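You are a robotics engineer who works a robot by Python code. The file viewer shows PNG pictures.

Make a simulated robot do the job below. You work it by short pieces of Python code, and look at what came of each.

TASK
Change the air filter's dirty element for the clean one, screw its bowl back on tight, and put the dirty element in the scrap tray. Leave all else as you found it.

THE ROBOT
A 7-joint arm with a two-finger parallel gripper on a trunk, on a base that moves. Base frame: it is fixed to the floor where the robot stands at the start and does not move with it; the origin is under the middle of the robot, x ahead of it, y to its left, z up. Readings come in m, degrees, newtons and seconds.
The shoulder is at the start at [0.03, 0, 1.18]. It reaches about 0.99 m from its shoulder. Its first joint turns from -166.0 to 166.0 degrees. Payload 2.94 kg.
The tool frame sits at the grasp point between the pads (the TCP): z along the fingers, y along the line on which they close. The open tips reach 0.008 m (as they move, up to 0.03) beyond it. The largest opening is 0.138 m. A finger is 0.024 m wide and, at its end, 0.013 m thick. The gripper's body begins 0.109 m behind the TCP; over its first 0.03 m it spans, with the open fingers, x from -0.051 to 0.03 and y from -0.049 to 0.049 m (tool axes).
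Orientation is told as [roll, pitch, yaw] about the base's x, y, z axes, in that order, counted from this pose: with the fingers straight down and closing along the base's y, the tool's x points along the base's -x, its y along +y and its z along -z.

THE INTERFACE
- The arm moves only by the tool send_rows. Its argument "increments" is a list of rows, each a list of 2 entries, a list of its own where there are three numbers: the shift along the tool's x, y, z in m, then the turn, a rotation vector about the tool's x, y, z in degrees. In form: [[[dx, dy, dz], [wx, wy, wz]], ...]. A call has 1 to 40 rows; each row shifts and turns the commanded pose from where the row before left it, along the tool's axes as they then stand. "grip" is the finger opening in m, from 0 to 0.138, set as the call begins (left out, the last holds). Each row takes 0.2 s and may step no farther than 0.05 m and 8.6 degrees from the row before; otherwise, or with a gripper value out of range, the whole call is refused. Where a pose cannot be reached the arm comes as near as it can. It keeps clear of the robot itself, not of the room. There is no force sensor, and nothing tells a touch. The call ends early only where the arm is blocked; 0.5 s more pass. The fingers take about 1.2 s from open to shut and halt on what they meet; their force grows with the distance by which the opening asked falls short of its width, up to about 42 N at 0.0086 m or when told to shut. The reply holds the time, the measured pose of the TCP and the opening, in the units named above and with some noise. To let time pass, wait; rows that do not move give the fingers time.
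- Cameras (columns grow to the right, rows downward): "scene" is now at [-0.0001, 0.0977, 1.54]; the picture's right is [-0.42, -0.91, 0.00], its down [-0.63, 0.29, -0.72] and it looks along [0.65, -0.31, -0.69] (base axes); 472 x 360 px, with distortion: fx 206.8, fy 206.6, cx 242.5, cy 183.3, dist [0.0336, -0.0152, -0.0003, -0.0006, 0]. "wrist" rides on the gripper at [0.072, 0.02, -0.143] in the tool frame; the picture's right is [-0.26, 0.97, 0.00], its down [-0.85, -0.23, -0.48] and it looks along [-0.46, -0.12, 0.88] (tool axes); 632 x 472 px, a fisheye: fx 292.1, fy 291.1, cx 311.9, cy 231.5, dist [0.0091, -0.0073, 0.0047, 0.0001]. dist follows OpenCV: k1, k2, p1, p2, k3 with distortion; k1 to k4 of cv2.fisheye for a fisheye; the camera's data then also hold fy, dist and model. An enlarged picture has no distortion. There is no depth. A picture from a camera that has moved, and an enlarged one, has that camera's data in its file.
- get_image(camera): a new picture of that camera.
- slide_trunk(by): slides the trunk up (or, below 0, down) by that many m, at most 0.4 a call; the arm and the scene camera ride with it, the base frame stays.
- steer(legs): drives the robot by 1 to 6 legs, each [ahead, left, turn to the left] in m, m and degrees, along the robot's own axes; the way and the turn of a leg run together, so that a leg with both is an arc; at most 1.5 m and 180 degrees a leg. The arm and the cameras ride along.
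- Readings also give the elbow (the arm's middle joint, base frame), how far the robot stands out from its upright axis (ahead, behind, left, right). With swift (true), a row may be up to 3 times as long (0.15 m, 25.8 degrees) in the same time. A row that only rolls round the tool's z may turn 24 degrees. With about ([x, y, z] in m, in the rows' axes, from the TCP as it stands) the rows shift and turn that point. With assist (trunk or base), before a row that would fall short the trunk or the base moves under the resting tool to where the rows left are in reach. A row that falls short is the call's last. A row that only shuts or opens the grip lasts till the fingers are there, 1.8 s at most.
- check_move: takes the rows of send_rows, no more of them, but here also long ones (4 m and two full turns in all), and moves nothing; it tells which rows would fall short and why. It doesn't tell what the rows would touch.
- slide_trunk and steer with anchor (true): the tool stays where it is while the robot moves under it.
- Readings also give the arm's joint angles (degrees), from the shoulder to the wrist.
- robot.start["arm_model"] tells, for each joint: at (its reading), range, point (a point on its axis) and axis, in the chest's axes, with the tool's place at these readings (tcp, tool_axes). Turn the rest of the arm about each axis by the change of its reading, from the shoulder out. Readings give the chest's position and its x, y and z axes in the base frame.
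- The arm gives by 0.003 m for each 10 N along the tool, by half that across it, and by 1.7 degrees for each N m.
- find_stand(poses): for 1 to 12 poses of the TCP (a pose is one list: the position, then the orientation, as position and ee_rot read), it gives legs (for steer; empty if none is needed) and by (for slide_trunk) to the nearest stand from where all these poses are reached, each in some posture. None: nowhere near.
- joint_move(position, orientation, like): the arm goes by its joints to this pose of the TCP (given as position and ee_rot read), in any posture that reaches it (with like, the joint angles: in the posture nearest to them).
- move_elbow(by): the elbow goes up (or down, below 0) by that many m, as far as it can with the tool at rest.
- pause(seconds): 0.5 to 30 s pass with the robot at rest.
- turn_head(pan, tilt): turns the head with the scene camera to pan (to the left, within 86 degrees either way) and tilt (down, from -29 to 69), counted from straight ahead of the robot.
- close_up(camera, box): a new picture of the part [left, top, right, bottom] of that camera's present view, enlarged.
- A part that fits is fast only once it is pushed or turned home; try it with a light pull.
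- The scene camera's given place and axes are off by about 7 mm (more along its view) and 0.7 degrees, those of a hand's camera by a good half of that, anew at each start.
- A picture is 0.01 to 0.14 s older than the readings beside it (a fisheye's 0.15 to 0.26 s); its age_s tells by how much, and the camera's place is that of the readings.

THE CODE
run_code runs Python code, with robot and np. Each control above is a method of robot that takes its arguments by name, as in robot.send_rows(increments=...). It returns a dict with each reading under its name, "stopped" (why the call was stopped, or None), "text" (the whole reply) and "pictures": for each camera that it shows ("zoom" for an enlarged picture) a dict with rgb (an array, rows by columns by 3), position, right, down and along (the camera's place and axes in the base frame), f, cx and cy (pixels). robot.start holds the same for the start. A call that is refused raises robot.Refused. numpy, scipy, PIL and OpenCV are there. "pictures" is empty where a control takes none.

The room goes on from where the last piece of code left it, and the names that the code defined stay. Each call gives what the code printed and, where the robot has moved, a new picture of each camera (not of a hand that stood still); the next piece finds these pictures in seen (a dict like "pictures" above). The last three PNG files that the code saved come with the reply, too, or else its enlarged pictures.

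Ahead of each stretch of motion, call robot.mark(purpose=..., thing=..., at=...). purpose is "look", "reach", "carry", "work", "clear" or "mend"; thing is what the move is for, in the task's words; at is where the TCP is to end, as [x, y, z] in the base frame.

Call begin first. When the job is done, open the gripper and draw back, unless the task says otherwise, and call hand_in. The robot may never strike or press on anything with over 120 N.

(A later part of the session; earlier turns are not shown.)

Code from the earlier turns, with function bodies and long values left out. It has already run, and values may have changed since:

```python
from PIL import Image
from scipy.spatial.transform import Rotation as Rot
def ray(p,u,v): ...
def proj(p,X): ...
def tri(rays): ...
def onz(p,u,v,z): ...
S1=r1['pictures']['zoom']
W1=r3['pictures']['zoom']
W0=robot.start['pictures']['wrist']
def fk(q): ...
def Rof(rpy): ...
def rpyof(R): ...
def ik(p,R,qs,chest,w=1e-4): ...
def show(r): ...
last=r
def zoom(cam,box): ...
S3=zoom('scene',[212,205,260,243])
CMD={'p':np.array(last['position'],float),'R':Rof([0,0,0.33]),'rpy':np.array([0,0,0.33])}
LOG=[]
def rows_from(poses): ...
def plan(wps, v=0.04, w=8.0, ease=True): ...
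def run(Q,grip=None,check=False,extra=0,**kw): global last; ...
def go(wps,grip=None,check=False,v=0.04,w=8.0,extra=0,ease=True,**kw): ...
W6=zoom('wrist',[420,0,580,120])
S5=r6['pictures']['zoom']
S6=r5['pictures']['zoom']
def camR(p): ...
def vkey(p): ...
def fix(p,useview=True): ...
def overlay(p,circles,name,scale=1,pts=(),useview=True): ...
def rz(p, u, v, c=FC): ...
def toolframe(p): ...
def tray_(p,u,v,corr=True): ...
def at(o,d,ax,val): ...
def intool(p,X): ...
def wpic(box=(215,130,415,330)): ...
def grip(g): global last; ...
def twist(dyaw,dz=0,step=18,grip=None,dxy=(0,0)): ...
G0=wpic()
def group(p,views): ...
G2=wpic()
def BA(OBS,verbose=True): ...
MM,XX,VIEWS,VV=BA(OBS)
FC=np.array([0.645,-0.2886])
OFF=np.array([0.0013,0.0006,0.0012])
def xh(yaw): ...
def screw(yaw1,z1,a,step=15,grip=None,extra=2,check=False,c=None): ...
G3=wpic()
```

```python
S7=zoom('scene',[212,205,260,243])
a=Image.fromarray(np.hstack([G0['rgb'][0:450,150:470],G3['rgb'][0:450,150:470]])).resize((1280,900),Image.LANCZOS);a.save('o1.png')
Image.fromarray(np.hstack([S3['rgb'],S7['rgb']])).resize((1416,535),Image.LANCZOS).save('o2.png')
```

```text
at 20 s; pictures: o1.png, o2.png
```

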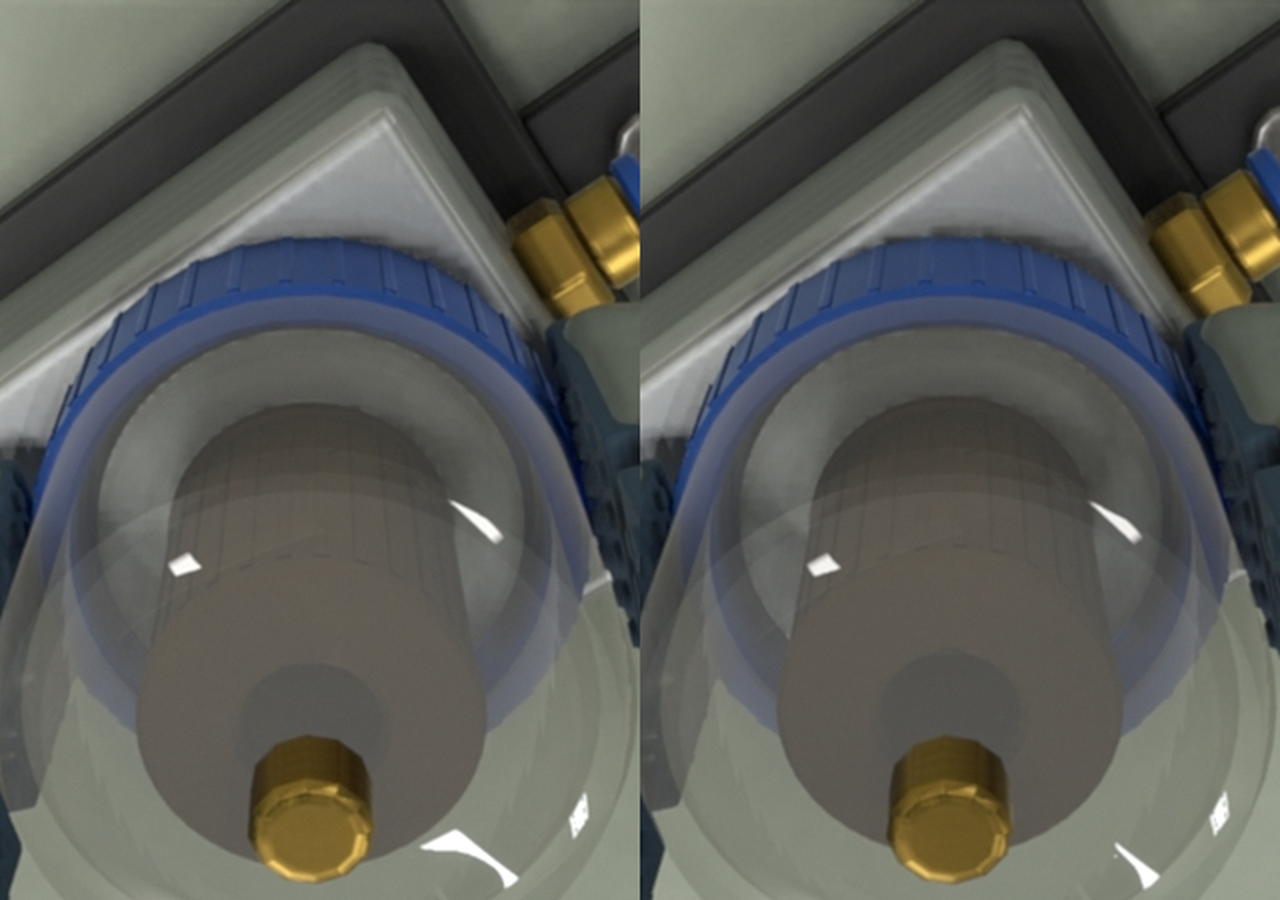

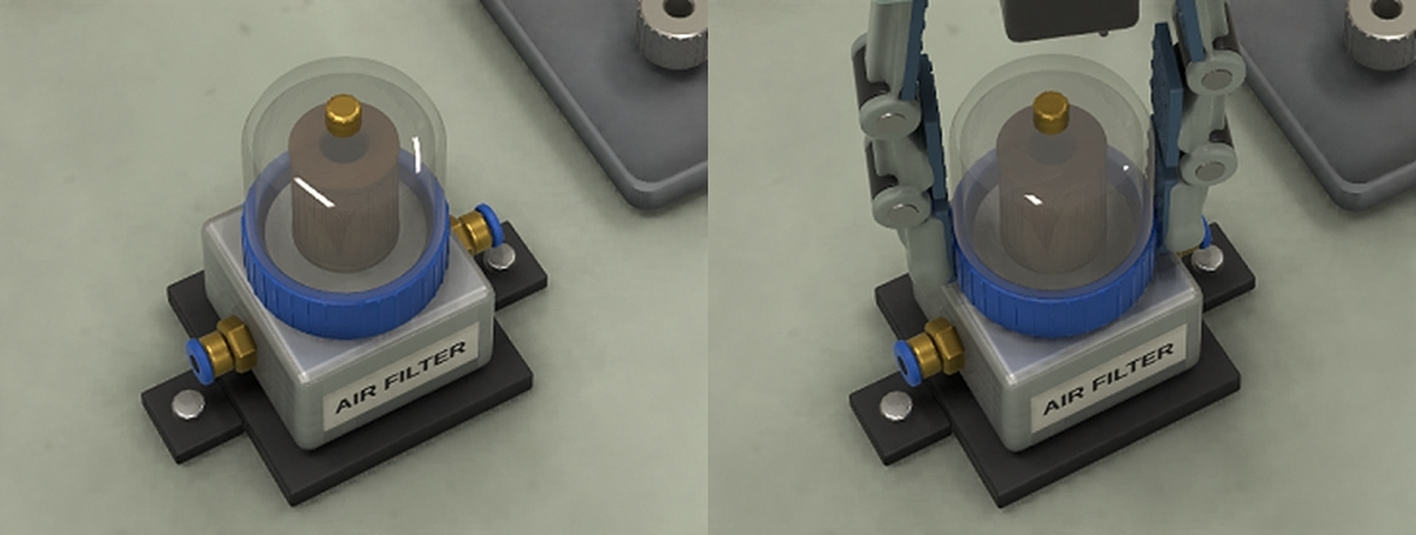

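```python
screw(190,0.888,-0.0028,step=8.5)
G4=wpic();print(last['elbow'],last["joints allow a turn about the tool's z of"])
```

```text
rows 6 stopped None t 21.7 pos [0.6479, -0.2885, 0.8838] rot [0.1, 0.0, -170.0] w 0.058 q [43.0, 43.0, 38.5, 117.6, -47.0, 35.7, -161.5]
   err mm [-1.2 -1.  -4.2] rot err [-0.1  -0.02 -0.  ] chest [0.2004, -0.2085, 1.1801]
   cam-tcp [ 0.6473 -0.2868  0.8835] [   0.0598    0.0291 -169.9984]
[0.4399, -0.3716, 1.4283] [360.0, -20.0]
at 22 s; pictures: scene, wrist, 062_zoom.png
```

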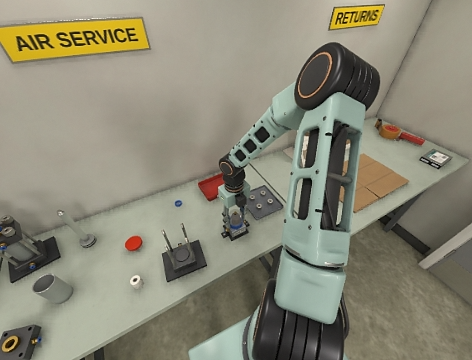

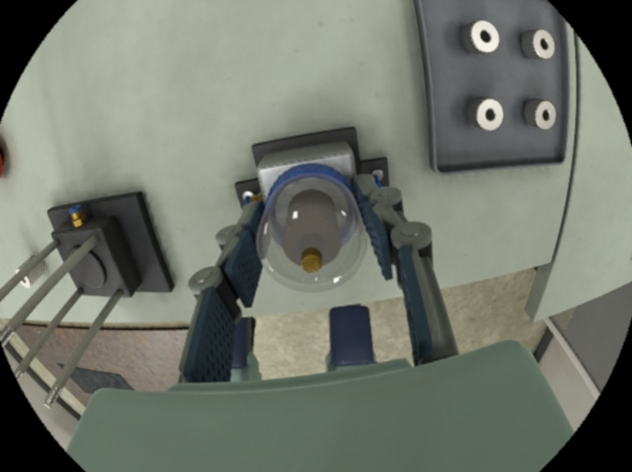

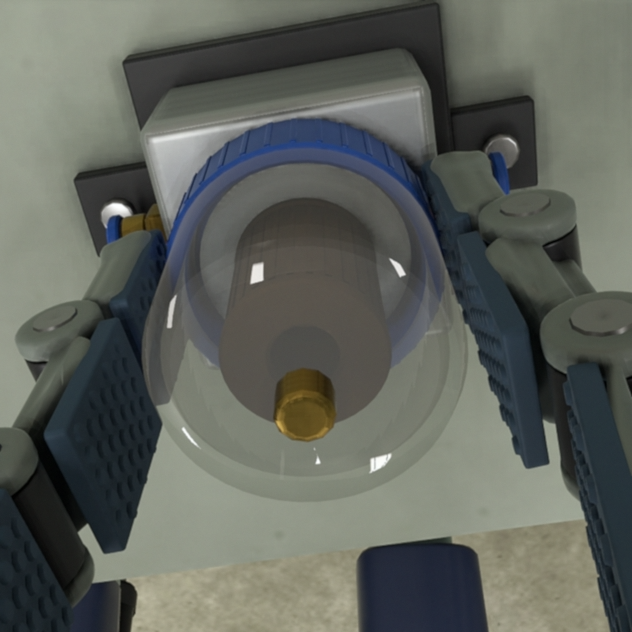

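```python
def rewind(yaw1,z1,g=0.078,c=None,extra=2):
    c=FC+OFF[:2] if c is None else c
    y0=CMD['rpy'][2];Q=[np.r_[CMD['p'],CMD['rpy']]]
    s=np.sign(yaw1-y0);Q.append(np.r_[c,z1,0,0,y0+8*s])
    n=int(np.ceil(abs(yaw1-y0-8*s)/23+0.5));wt=np.r_[np.ones(n-1),0.5];u=np.cumsum(wt)/wt.sum()
    for a in u: Q.append(np.r_[c,z1,0,0,y0+8*s+a*(yaw1-y0-8*s)])
    return run(np.array(Q),g,extra=extra)
def rows_from(poses):
    p,R=CMD['p'],CMD['R'];rows=[]
    for pp,RR in poses:
        rows.append([[float(round(x,7)) for x in R.T@(pp-p)],[float(round(x,6)) for x in np.degrees(Rot.from_matrix(R.T@RR).as_rotvec())]])
        p,R=pp,RR
    return rows
robot.mark(purpose='reach',thing="air filter's bowl",at=[0.645,-0.2886,0.882])
rewind(-170,0.8832)
G5=wpic()
```

```text
rows 20 stopped None t 26.1 pos [0.6447, -0.2885, 0.8827] rot [-0.4, 0.0, -169.9] w 0.0778 q [-24.8, 45.7, -44.5, 117.8, 53.1, 39.2, 114.6]
   err mm [-1.6 -0.5 -0.5] rot err [0.39 0.07 0.1 ] chest [0.1997, -0.209, 1.1811]
   cam-tcp [ 0.6462 -0.2876  0.8814] [  -0.3685   -0.0192 -169.8401]
at 26 s; pictures: scene, wrist, 066_zoom.png
```

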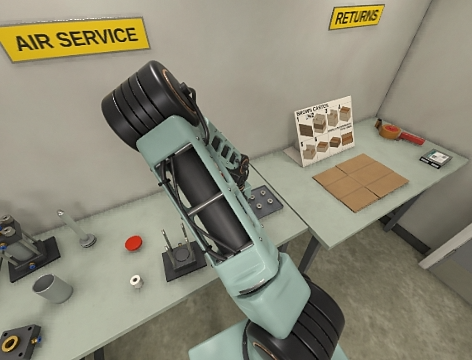

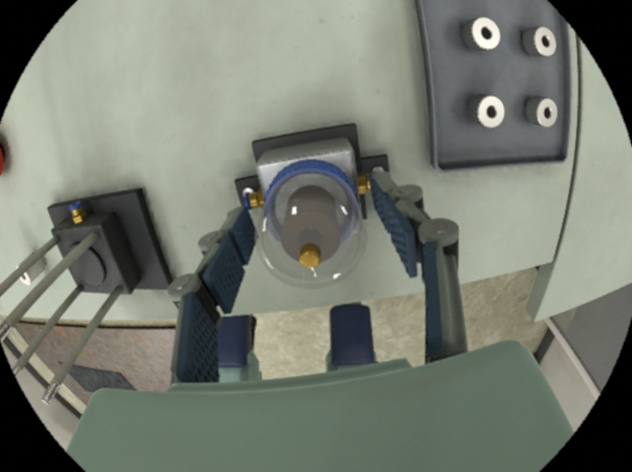

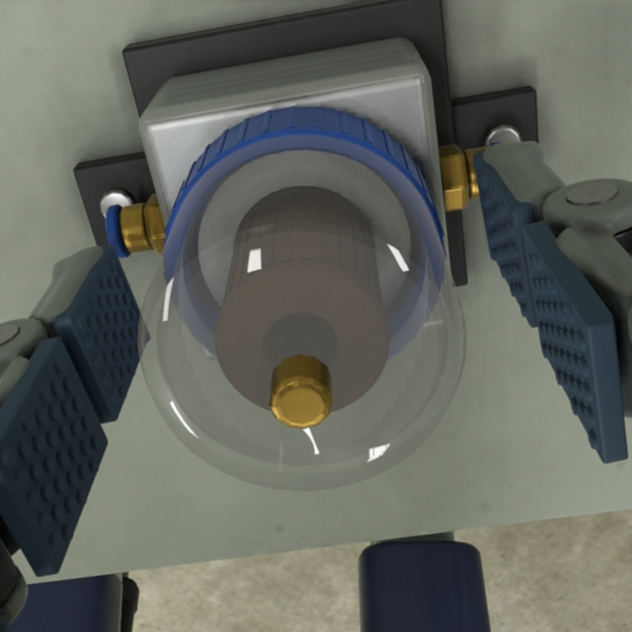

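```python
def nubtool(p,u,v,z=-0.0355):
    o,d=tray_(p,u,v);return at(o,d,2,z)
print(nubtool(G5,301,403,-0.036),nubtool(G2,305,416))
def roll(yaw1,dz=0,step=16,g=None,extra=2,dxy=(0,0)):
    y0=CMD['rpy'][2];s=np.sign(yaw1-y0);p=CMD['p']+np.array([dxy[0],dxy[1],dz]);Q=[]
    if g is not None: Q.append(np.r_[CMD['p'],CMD['rpy']])
    Q.append(np.r_[p,0,0,y0+7*s]);rem=yaw1-y0-7*s
    n=int(np.ceil(abs(rem)/step+0.5));wt=np.r_[np.ones(n-1),0.5];u=np.cumsum(wt)/wt.sum()
    for a in u: Q.append(np.r_[p,0,0,y0+7*s+a*rem])
    return run(np.array(Q),g,extra=extra)
grip(0.045)
robot.mark(purpose='work',thing="air filter's bowl",at=[0.645,-0.2886,0.885])
roll(10,dz=0.0038,dxy=(-0.0004,0))
G6=wpic()
```

```text
[ 0.0002  0.0003 -0.036 ] [-0.0026  0.0002 -0.0355]
grip 0.0575 [0.6446, -0.2883, 0.8828] [-0.4, 0.0, -169.9] None 27.1
rows 15 stopped None t 30.2 pos [0.6474, -0.2896, 0.8837] rot [-0.3, 0.0, 10.2] w 0.0575 q [7.8, 35.3, -4.0, 118.2, 4.6, 26.4, -25.0]
   err mm [ 1.5 -1.6 -3.3] rot err [-0.3  -0.05  0.2 ] chest [0.2002, -0.2091, 1.1807]
   cam-tcp [ 0.6475 -0.2892  0.8832] [-0.3764 -0.1173 10.1537]
at 30 s; pictures: scene, wrist, 071_zoom.png
```

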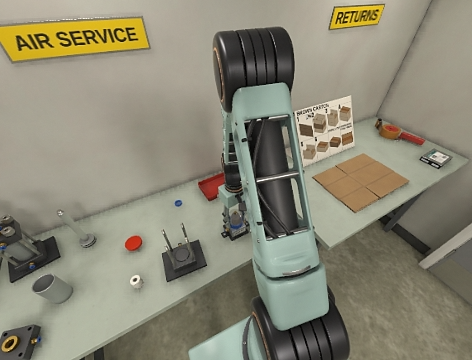

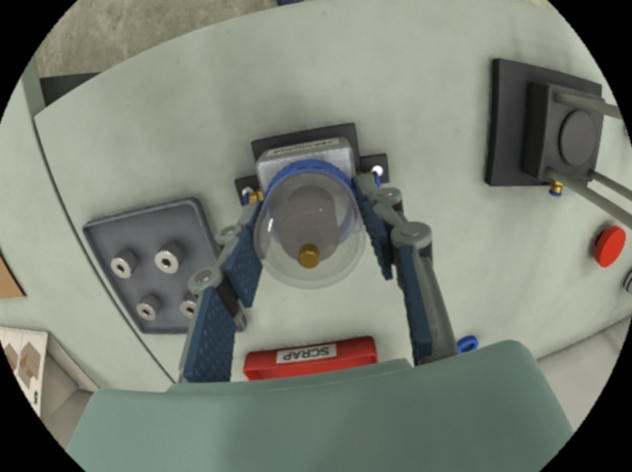

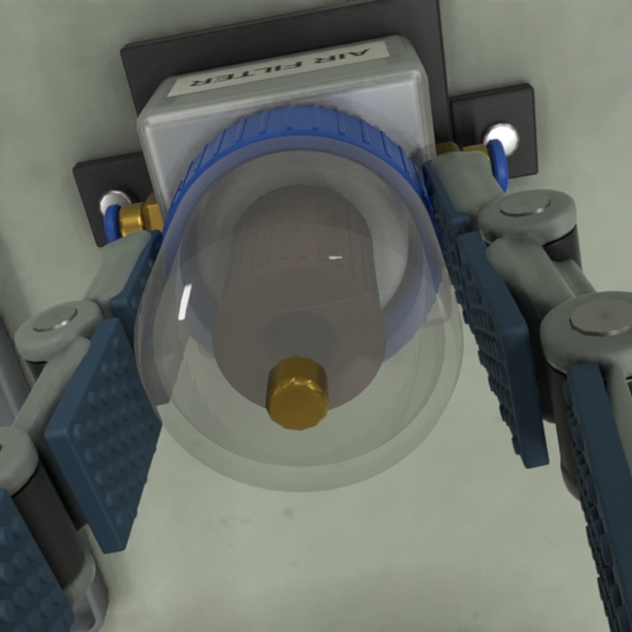

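```python
roll(185,dz=0.0012,dxy=(0.0006,0))
G7=wpic()
```

```text
rows 14 stopped None t 33.1 pos [0.6455, -0.2892, 0.8844] rot [-0.3, 0.0, -175.0] w 0.0575 q [42.7, 42.1, 37.4, 118.0, -44.7, 34.9, -158.7]
   err mm [-1.  -1.2 -3.8] rot err [0.3  0.03 0.  ] chest [0.2001, -0.209, 1.1816]
   cam-tcp [ 0.6455 -0.2892  0.8828] [  -0.3024    0.1156 -174.9695]
at 33 s; pictures: scene, wrist, 075_zoom.png
```

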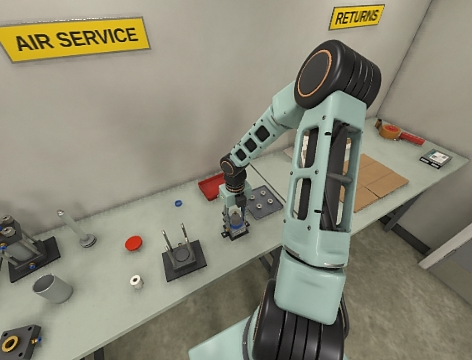

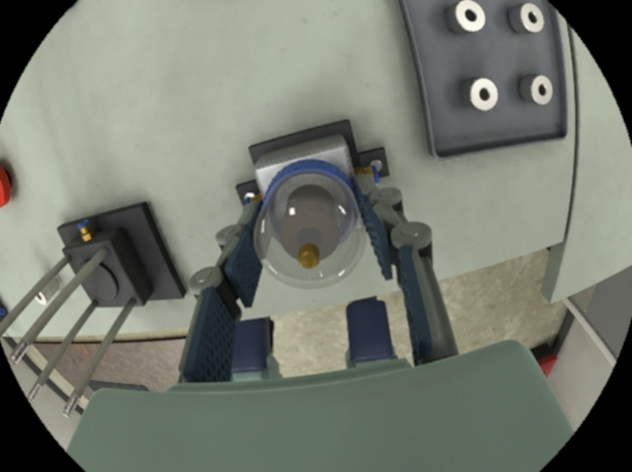

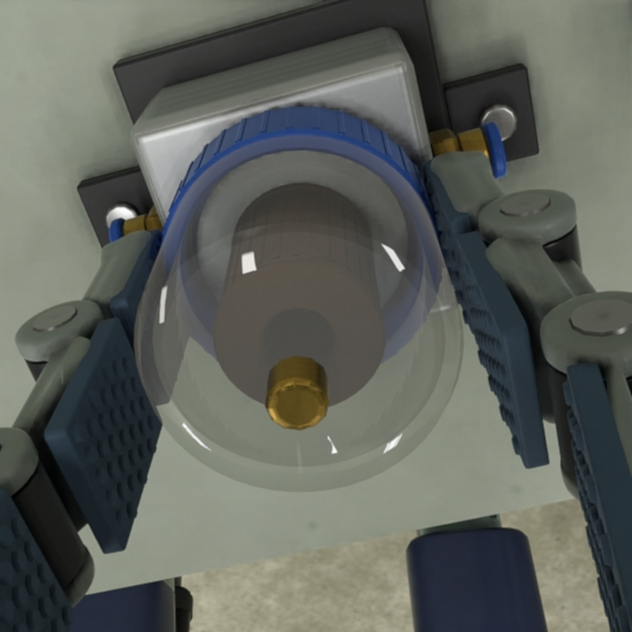

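```python
robot.mark(purpose='reach',thing="air filter's bowl",at=[0.645,-0.2886,0.884])
rewind(-170,0.8852,extra=0,c=FC+OFF[:2]+np.array([0,-0.0003]))
grip(0.045)
G8=wpic()
robot.mark(purpose='work',thing="air filter's bowl",at=[0.645,-0.2886,0.887])
roll(10,dz=0.0038)
G9=wpic()
```

```text
rows 18 stopped None t 37.4 pos [0.6445, -0.2899, 0.8831] rot [0.1, -0.2, -170.2] w 0.0773 q [-26.2, 46.4, -46.0, 117.9, 54.1, 39.9, 114.4]
   err mm [-1.8 -1.6 -2.1] rot err [-0.13  0.18 -0.2 ] chest [0.1997, -0.2088, 1.1811]
grip 0.0571 [0.6446, -0.2896, 0.8834] [0.0, -0.1, -170.3] None 38.4
   cam-tcp [ 0.6449 -0.2892  0.8828] [  -0.1338   -0.1489 -170.1251]
rows 15 stopped None t 41.5 pos [0.6474, -0.2875, 0.8843] rot [0.1, -0.1, 10.0] w 0.0571 q [7.9, 35.3, -4.1, 118.1, 5.3, 26.6, -25.8]
   err mm [ 1.1  0.8 -4.7] rot err [ 0.12 -0.08  0.  ] chest [0.2014, -0.2085, 1.18]
   cam-tcp [ 0.647  -0.2892  0.8847] [-0.0602 -0.1308 10.0827]
at 42 s; pictures: scene, wrist, 080_zoom.png, 083_zoom.png
```

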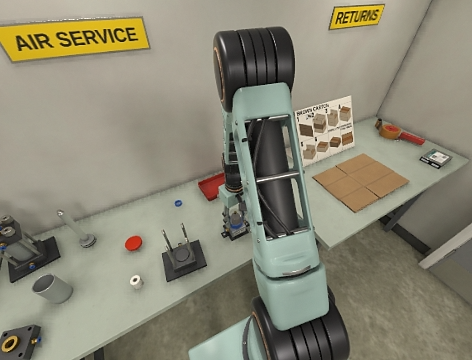

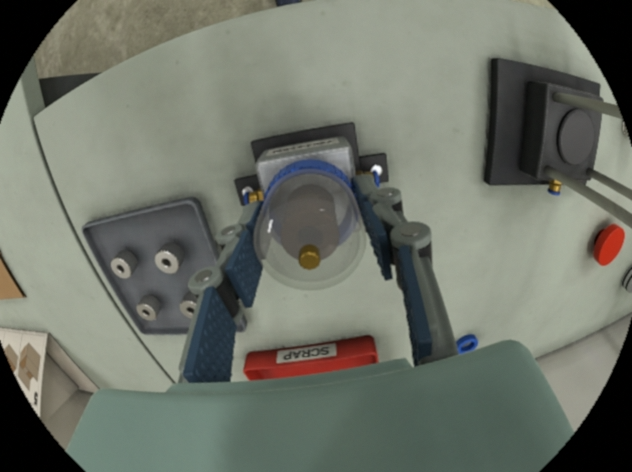

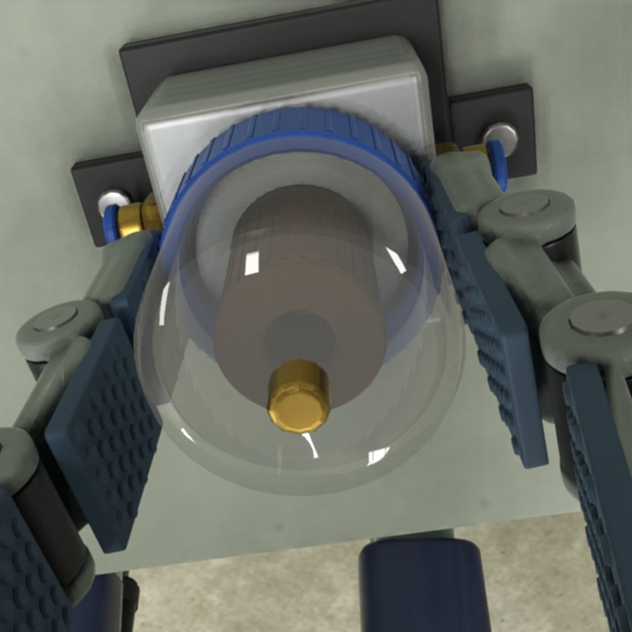

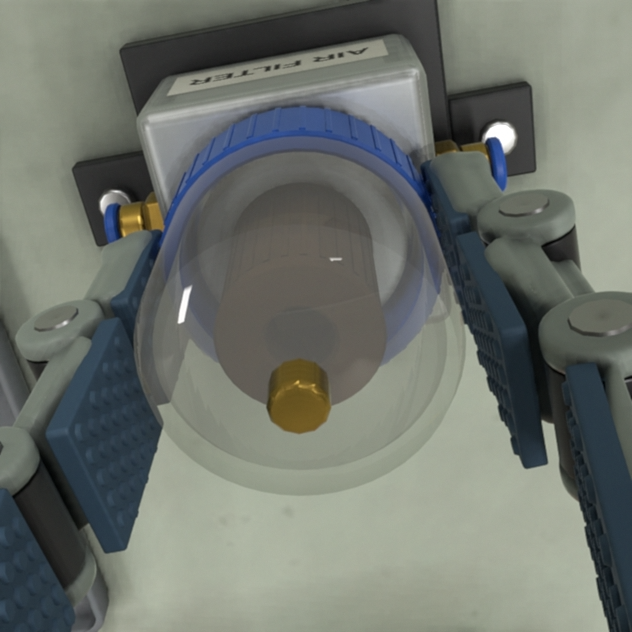

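```python
roll(190,dz=0.0008)
G10=wpic()
S8=zoom('scene',[212,205,260,243])
```

```text
rows 15 stopped None t 44.6 pos [0.6453, -0.2908, 0.8878] rot [0.1, 0.1, -170.0] w 0.0571 q [43.1, 41.7, 38.1, 118.2, -45.3, 35.4, -163.1]
   err mm [-1.  -2.5 -2. ] rot err [-0.08 -0.12 -0.  ] chest [0.2002, -0.2084, 1.1805]
   cam-tcp [ 0.6453 -0.289   0.8875] [   0.0947    0.0962 -169.956 ]
at 45 s; pictures: scene, wrist, 087_zoom.png, 088_zoom.png
```

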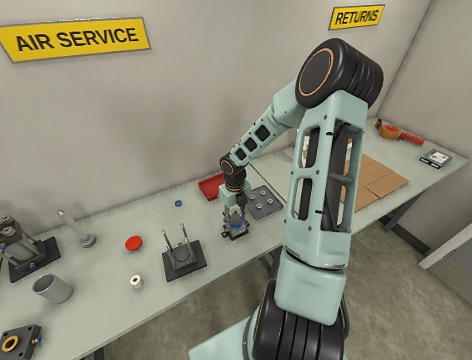

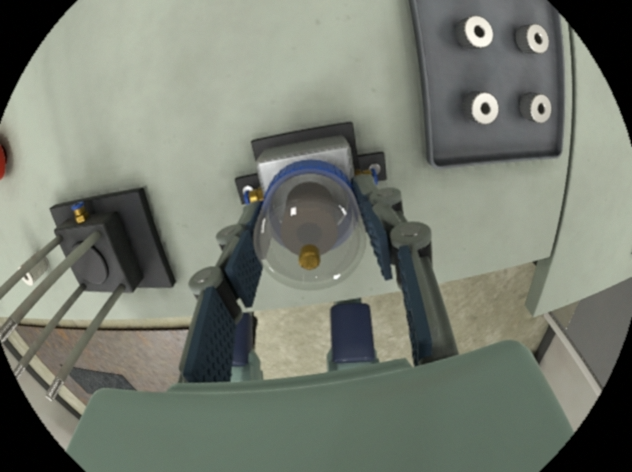

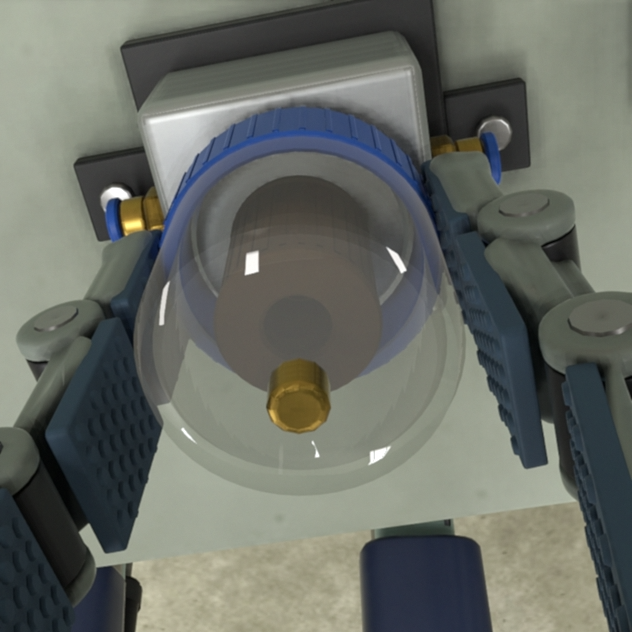

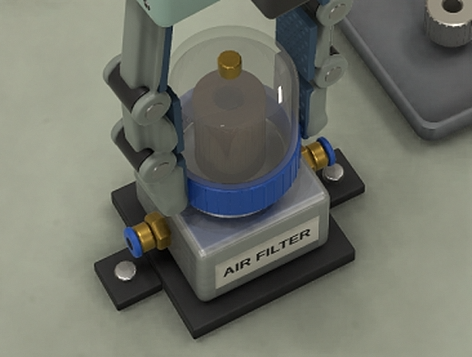

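```python
def zat(p,u,v,c):
    o,d=ray(fix(p),u,v);t=-((o[:2]-c[:2])@d[:2])/(d[:2]@d[:2]);return (o+t*d)
print('plate bottom',zat(W1,374,209,XX['pFL']),zat(W1,165,258,XX['pFR']),zat(S3,194,338,XX['pFL']),zat(S1,203,304,XX['pFL']))
# open fingertip in the start picture, for the z gauge
for uv,sg in [((194,231),1),((210,261),-1),((428,173),1),((428,209),-1)]:
    o,d=tray_(W0,*uv);print(at(o,d,0,0.0117*sg))
C=[(FC,0.8665,0.029,'yellow'),(FC,0.8495,0.029,'red'),(FC,0.899,0.015,'lime'),(FC,0.859,0.015,'lime')]
overlay(G0,C,'o1.png',2);overlay(S3,C,'o2.png',2)
for uv in [(532,121),(613,121),(597,255),(528,274)]: pass
for n,a,b in [('FL',(S5,96,184),(W6,84,299)),('BL',(S5,41,129),(W6,300,69)),('BR',(S5,164,86),(W6,357,383)),('FR',(S5,221,136),(W6,176,527))]:
    print(n,tri([ray(fix(a[0]),*a[1:]),ray(fix(b[0]),*b[1:])]))
```

```text
plate bottom [ 0.6021 -0.2528  0.8035] [ 0.6089 -0.3312  0.8029] [ 0.602  -0.2527  0.8035] [ 0.6017 -0.253   0.803 ]
[ 0.0117 -0.07    0.0037]
[-0.0117 -0.07    0.005 ]
[0.0117 0.0702 0.0046]
[-0.0117  0.0688  0.0071]
FL (array([ 0.8363, -0.2371,  0.8324]), [0.0004923883132656832, 0.0004923883132656962])
BL (array([ 0.9485, -0.2213,  0.8312]), [0.0005524458997139198, 0.0005524458997140237])
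BR (array([ 0.9684, -0.3722,  0.8325]), [0.002100216083628717, 0.002100216083628467])
FR (array([ 0.8614, -0.3897,  0.8288]), [0.0002826542649519322, 0.00028265426495218326])
at 45 s; pictures: o1.png, o2.png
```

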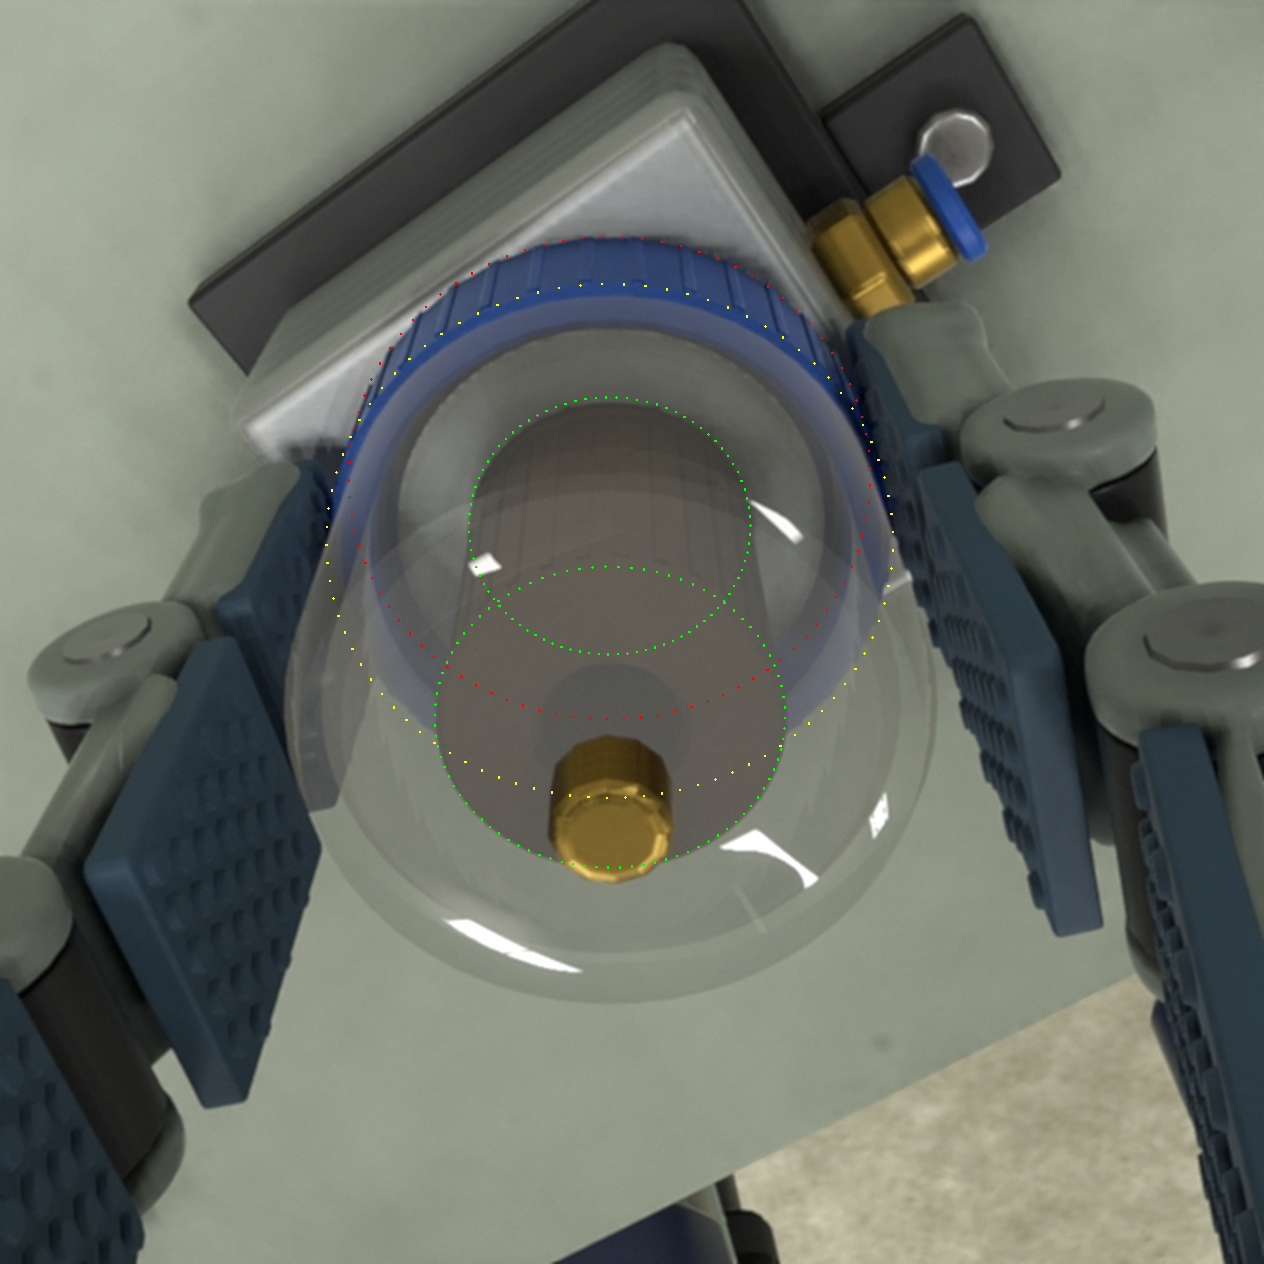

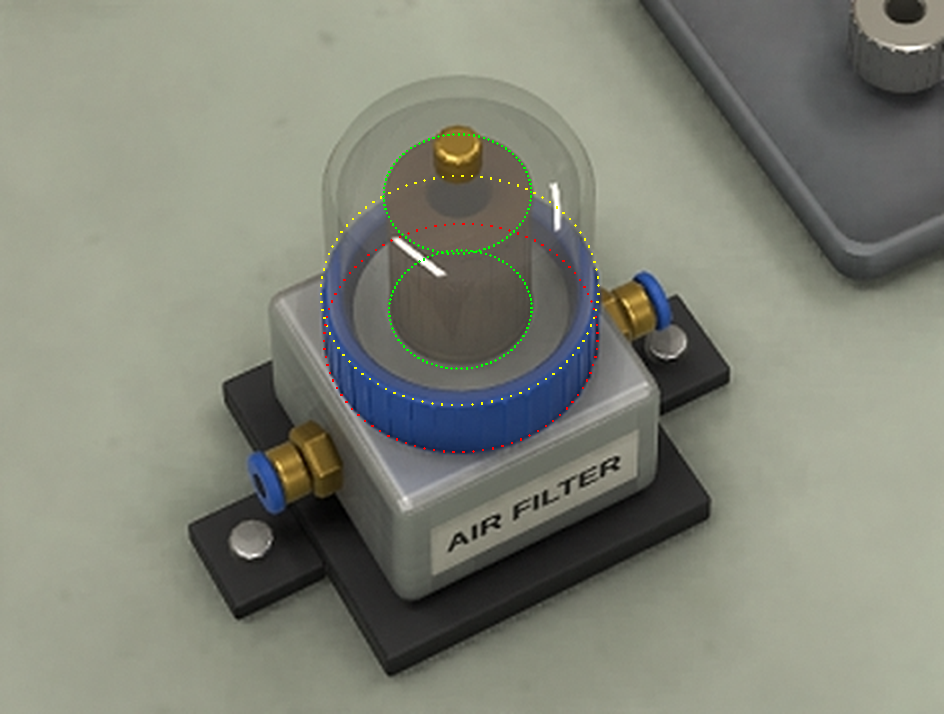

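```python
BP=np.array([0.757,-0.237])
robot.mark(purpose='carry',thing="air filter's bowl",at=[BP[0],BP[1],0.832])
x0,y0=CMD['p'][:2]
r=go([[x0,y0,0.902,0,0,190]],v=0.007)
if r['position'][2]>0.897:
    r=go([[x0,y0,0.945,0,0,190],[0.70,-0.265,0.958,0,0,185],[*BP,0.915,0,0,180],[*BP,0.846,0,0,180]],v=0.028,extra=1)
    B0=wpic()
    S9=zoom('scene',[195,180,265,243])
```

```text
rows 2 stopped None t 45.4 pos [0.6449, -0.2886, 0.8995] rot [0.1, 0.2, -170.2] w 0.0571 q [45.5, 41.1, 41.5, 118.4, -45.7, 37.6, -162.5]
   err mm [-1.4 -0.3 -2.5] rot err [-0.06 -0.21 -0.2 ] chest [0.2001, -0.2084, 1.1804]
rows 12 stopped None t 48.1 pos [0.7557, -0.2389, 0.8454] rot [-0.1, 0.1, 180.0] w 0.0571 q [30.6, 57.5, 38.0, 95.0, -47.5, 44.6, -149.8]
   err mm [-1.3 -1.9 -0.6] rot err [ 0.1 -0.1  0. ] chest [0.2, -0.2084, 1.1801]
   cam-tcp [ 0.7555 -0.238   0.8453] [ -0.0151   0.1305 179.9589]
at 48 s; pictures: scene, wrist, 093_zoom.png, 094_zoom.png
```

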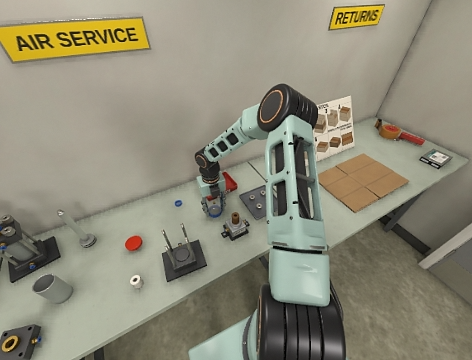

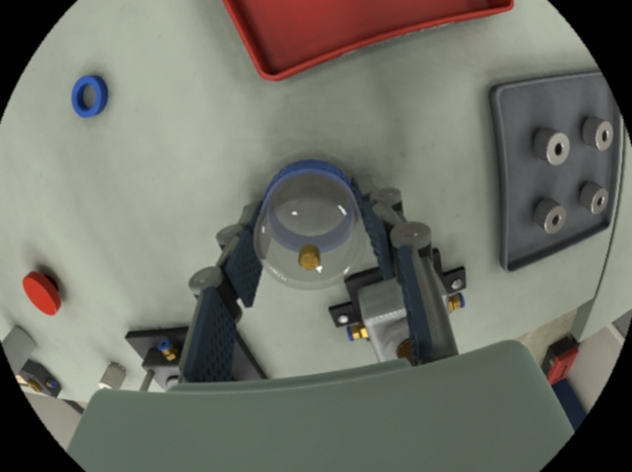

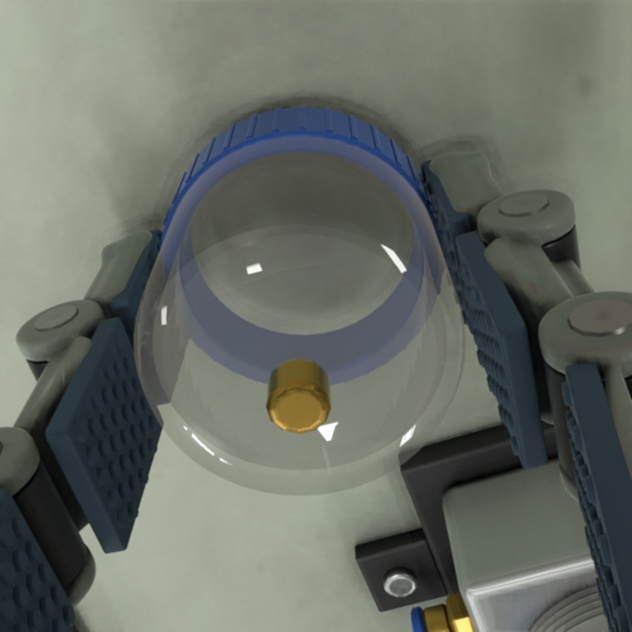

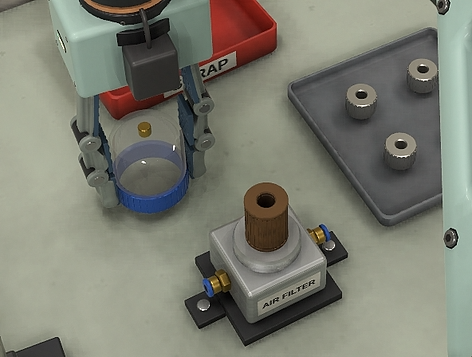

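```python
r=go([[*BP,0.832,0,0,180]],v=0.006,extra=1)
robot.mark(purpose='clear',thing="air filter's bowl",at=[BP[0],BP[1],0.90])
grip(0.076)
B1=wpic()
```

```text
rows 5 stopped None t 49.2 pos [0.7568, -0.2387, 0.8333] rot [0.0, 0.1, 180.0] w 0.0571 q [29.8, 59.0, 37.0, 94.5, -48.3, 43.7, -149.2]
   err mm [-0.2 -1.7  1.3] rot err [-0.  -0.1  0. ] chest [0.199, -0.2084, 1.1792]
grip 0.0759 [0.7554, -0.2379, 0.8313] [0.0, 0.1, 180.0] None 49.9
   cam-tcp [ 0.7558 -0.2381  0.83  ] [   0.0191    0.0595 -179.9845]
at 50 s; pictures: scene, wrist, 099_zoom.png
```

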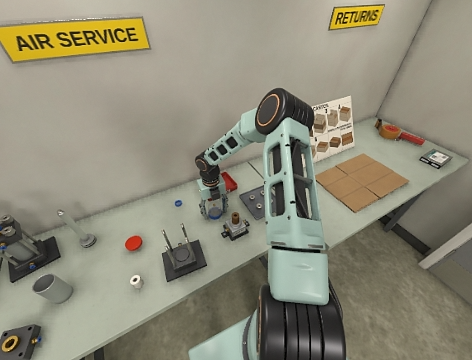

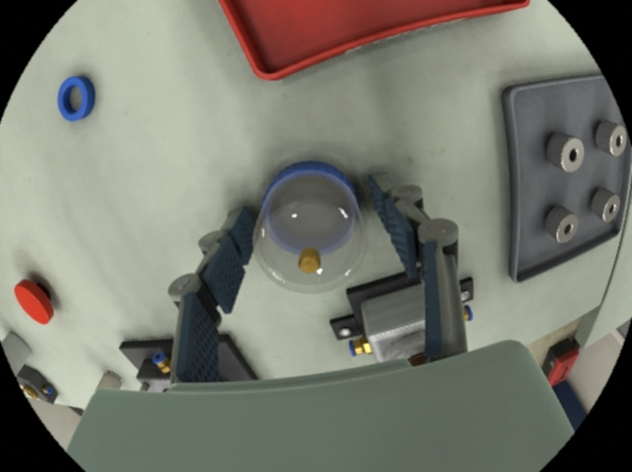

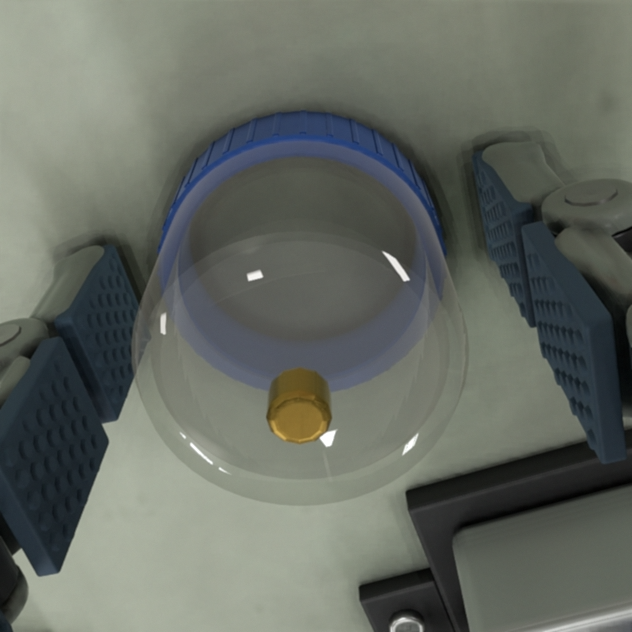

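```python
robot.mark(purpose='reach',thing="dirty element",at=[0.645,-0.2886,0.897])
EC=FC+OFF[:2]
r=go([[*BP,0.895,0,0,180],[0.70,-0.265,0.945,0,0,180],[*EC,0.94,0,0,180],[*EC,0.899,0,0,180]],v=0.03,extra=2)
E0=wpic()
```

```text
rows 12 stopped None t 52.4 pos [0.6451, -0.289, 0.8989] rot [0.0, 0.0, 180.0] w 0.0759 q [46.3, 41.7, 42.4, 118.2, -46.5, 38.2, -152.1]
   err mm [-1.2 -1.  -0.1] rot err [0. 0. 0.] chest [0.2004, -0.2075, 1.1795]
   cam-tcp [ 0.6461 -0.2884  0.898 ] [ -0.0328   0.013  179.9637]
at 52 s; pictures: scene, wrist, 103_zoom.png
```

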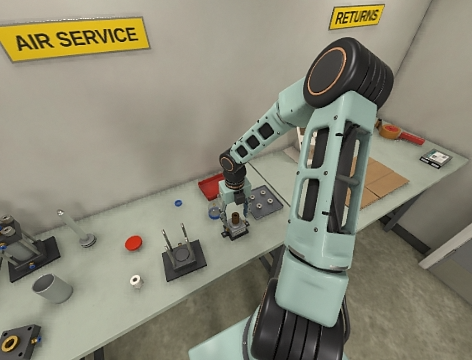

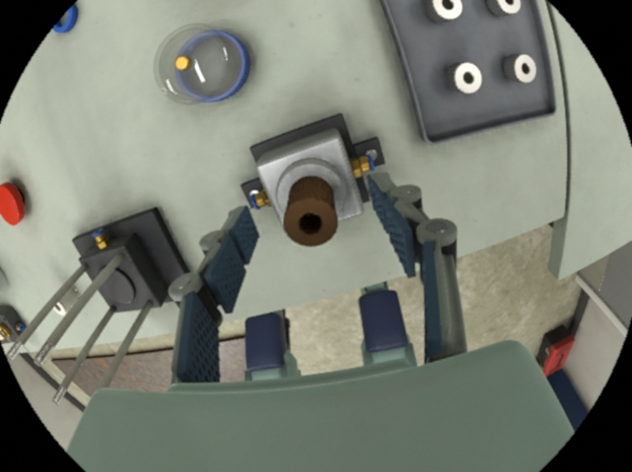

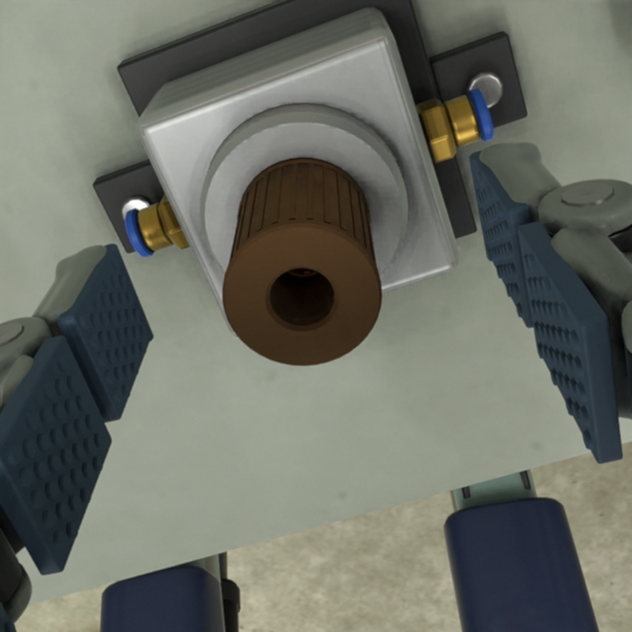

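```python
print(nubtool(E0,302,296,-0.001))
grip(0.023)
E1=wpic();ECMD=CMD['p'].copy()
robot.mark(purpose='carry',thing="dirty element",at=[0.895,-0.305,0.845])
r=go([[*EC,0.911,0,0,180]],v=0.005,extra=1)
E2=wpic()
```

```text
[ 0.0008  0.0004 -0.001 ]
grip 0.029 [0.6451, -0.289, 0.899] [0.0, 0.1, 180.0] None 53.5
   cam-tcp [ 0.6462 -0.2883  0.8981] [ -0.0185   0.0266 179.9639]
rows 5 stopped None t 54.6 pos [0.6464, -0.2896, 0.9092] rot [-0.1, 0.0, -180.0] w 0.029 q [47.4, 40.5, 43.8, 118.2, -45.1, 39.3, -153.2]
   err mm [ 0.1 -1.6 -1.8] rot err [0.1 0.  0. ] chest [0.2004, -0.2074, 1.1795]
   cam-tcp [ 0.6452 -0.2894  0.91  ] [   0.0677    0.0637 -179.9306]
at 55 s; pictures: scene, wrist, 107_zoom.png, 110_zoom.png
```

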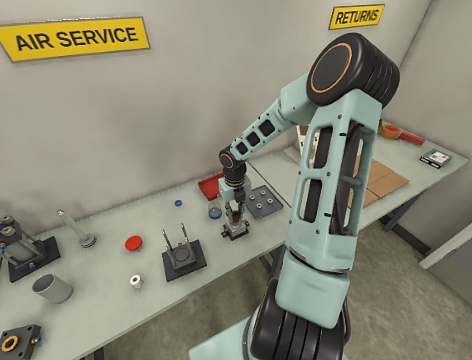

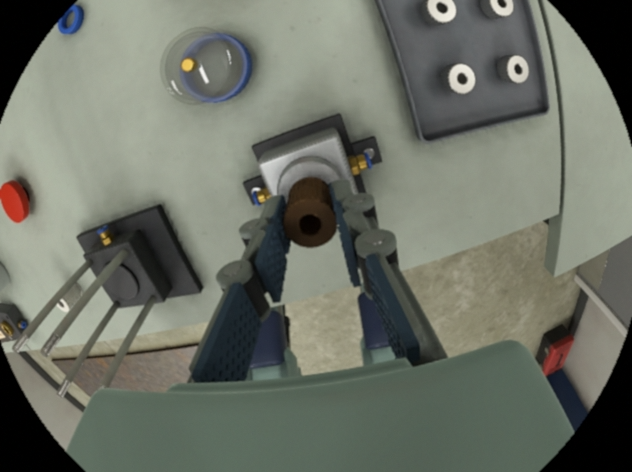

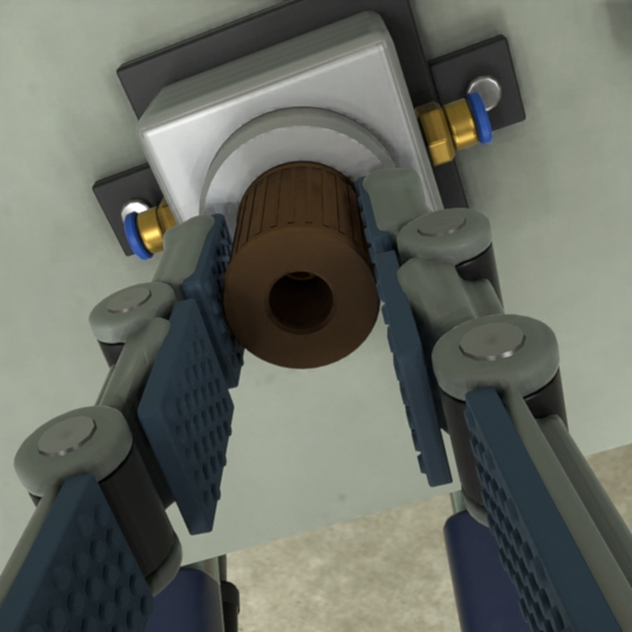

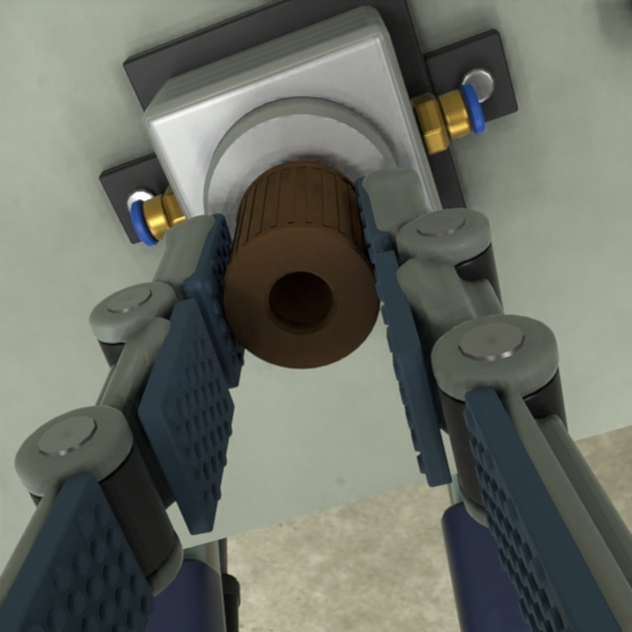

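```python
TP=np.array([0.893,-0.303])
wps=[[*EC,0.943,0,0,180],[0.72,-0.293,0.95,0,0,180],[0.86,-0.301,0.925,0,0,180],[*TP,0.88,0,0,180],[*TP,0.856,0,0,180]]
c=go(wps,v=0.03,check=True)
c2=robot.check_move(increments=rows_from([(np.array([*TP,0.845]),Rof([0,0,180]))]));print(c2['text'])
```

```text
13 every row is in reach
every row is in reach
at 55 s; pictures: scene, wrist
```

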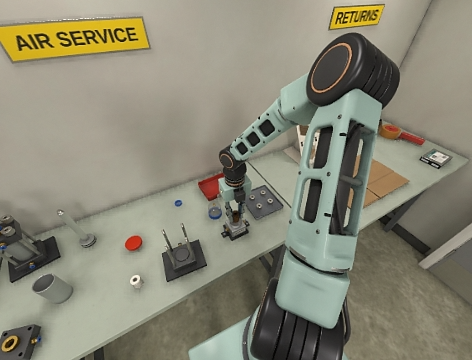

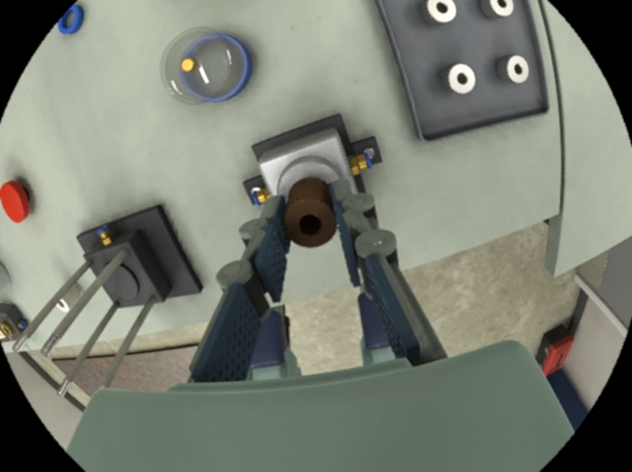

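```python
w=[onz(fix(W6),u,v,0.803) for u,v in [(371,50),(386,300),(403,560)]];print(w)
xw=np.interp(-0.32,[a[1] for a in w[::-1]],[a[0] for a in w[::-1]]);print(xw)
if xw>1.01:
    r=go(wps,v=0.03,extra=2)
    T0=wpic();S10=zoom('scene',[185,160,265,243])
```

```text
[array([ 1.0074, -0.2301,  0.803 ]), array([ 1.0162, -0.343 ,  0.803 ]), array([ 1.0316, -0.5277,  0.803 ])]
1.0144372529635246
rows 15 stopped None t 57.8 pos [0.8934, -0.3047, 0.8535] rot [-0.1, 0.0, -180.0] w 0.029 q [24.4, 75.3, 40.0, 50.2, -43.0, 66.0, -171.3]
   err mm [ 0.4 -1.7 -2.5] rot err [0.1 0.  0. ] chest [0.2004, -0.2075, 1.1795]
   cam-tcp [ 0.8927 -0.304   0.8529] [  -0.0716    0.1236 -179.9963]
at 58 s; pictures: scene, wrist, 117_zoom.png, 118_zoom.png
```

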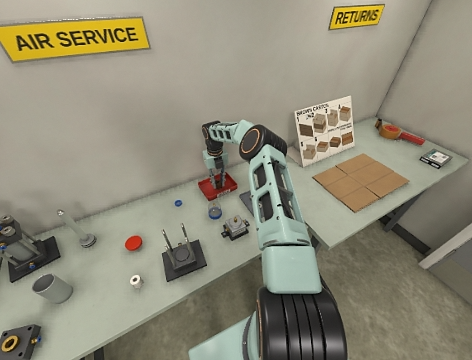

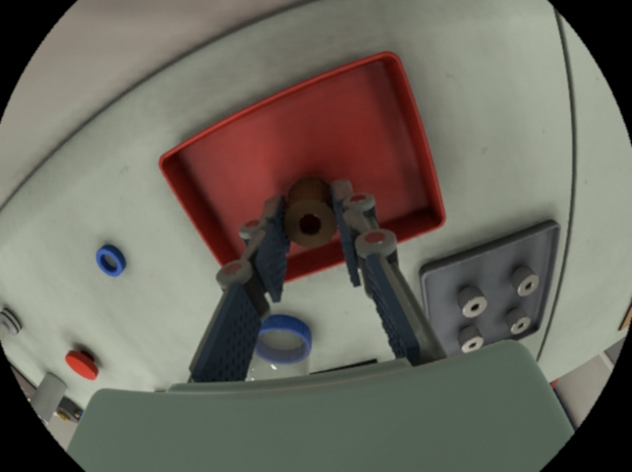

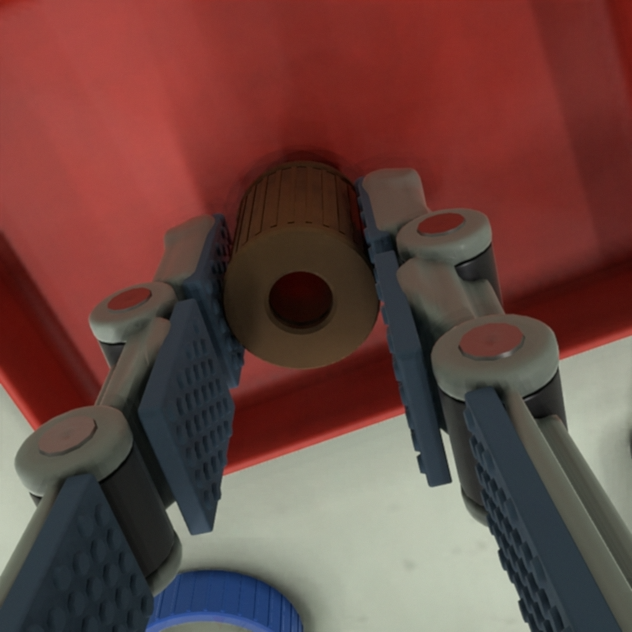

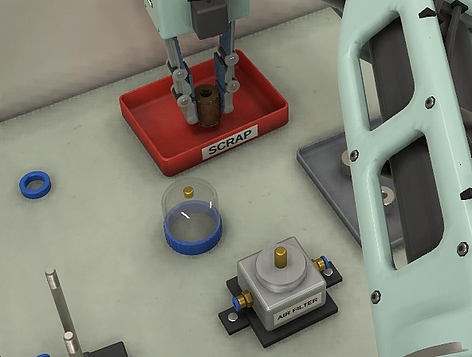

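```python
r=go([[*TP,0.846,0,0,180]],v=0.005,extra=1)
robot.mark(purpose='clear',thing="dirty element",at=[TP[0],TP[1],0.92])
grip(0.056)
T1=wpic()
for b,t in [((175,194),(158,75)),((244,169),(234,53)),((198,247),(183,126)),((271,224),(263,103))]:
    B=onz(fix(S6),*b,0.838);print(B,zat(S6,*t,B))
S11=zoom('scene',[218,210,252,240])
```

```text
rows 3 stopped None t 58.5 pos [0.8927, -0.3059, 0.8453] rot [0.0, 0.0, 180.0] w 0.029 q [24.3, 76.1, 39.8, 50.1, -43.1, 65.3, -171.3]
   err mm [-0.3 -2.9 -0.7] rot err [0. 0. 0.] chest [0.2004, -0.2075, 1.1795]
grip 0.0564 [0.8927, -0.3058, 0.8453] [0.0, 0.1, 180.0] None 59.3
   cam-tcp [ 0.8918 -0.305   0.8456] [ -0.0588   0.0801 179.9778]
[ 0.6413 -0.038   0.838 ] [ 0.6411 -0.0391  0.9703]
[ 0.6444 -0.1005  0.838 ] [ 0.6442 -0.1009  0.9677]
[ 0.5791 -0.0365  0.838 ] [ 0.5788 -0.0379  0.9723]
[ 0.5774 -0.0984  0.838 ] [ 0.5773 -0.0987  0.9726]
at 59 s; pictures: scene, wrist, 123_zoom.png, 124_zoom.png
```

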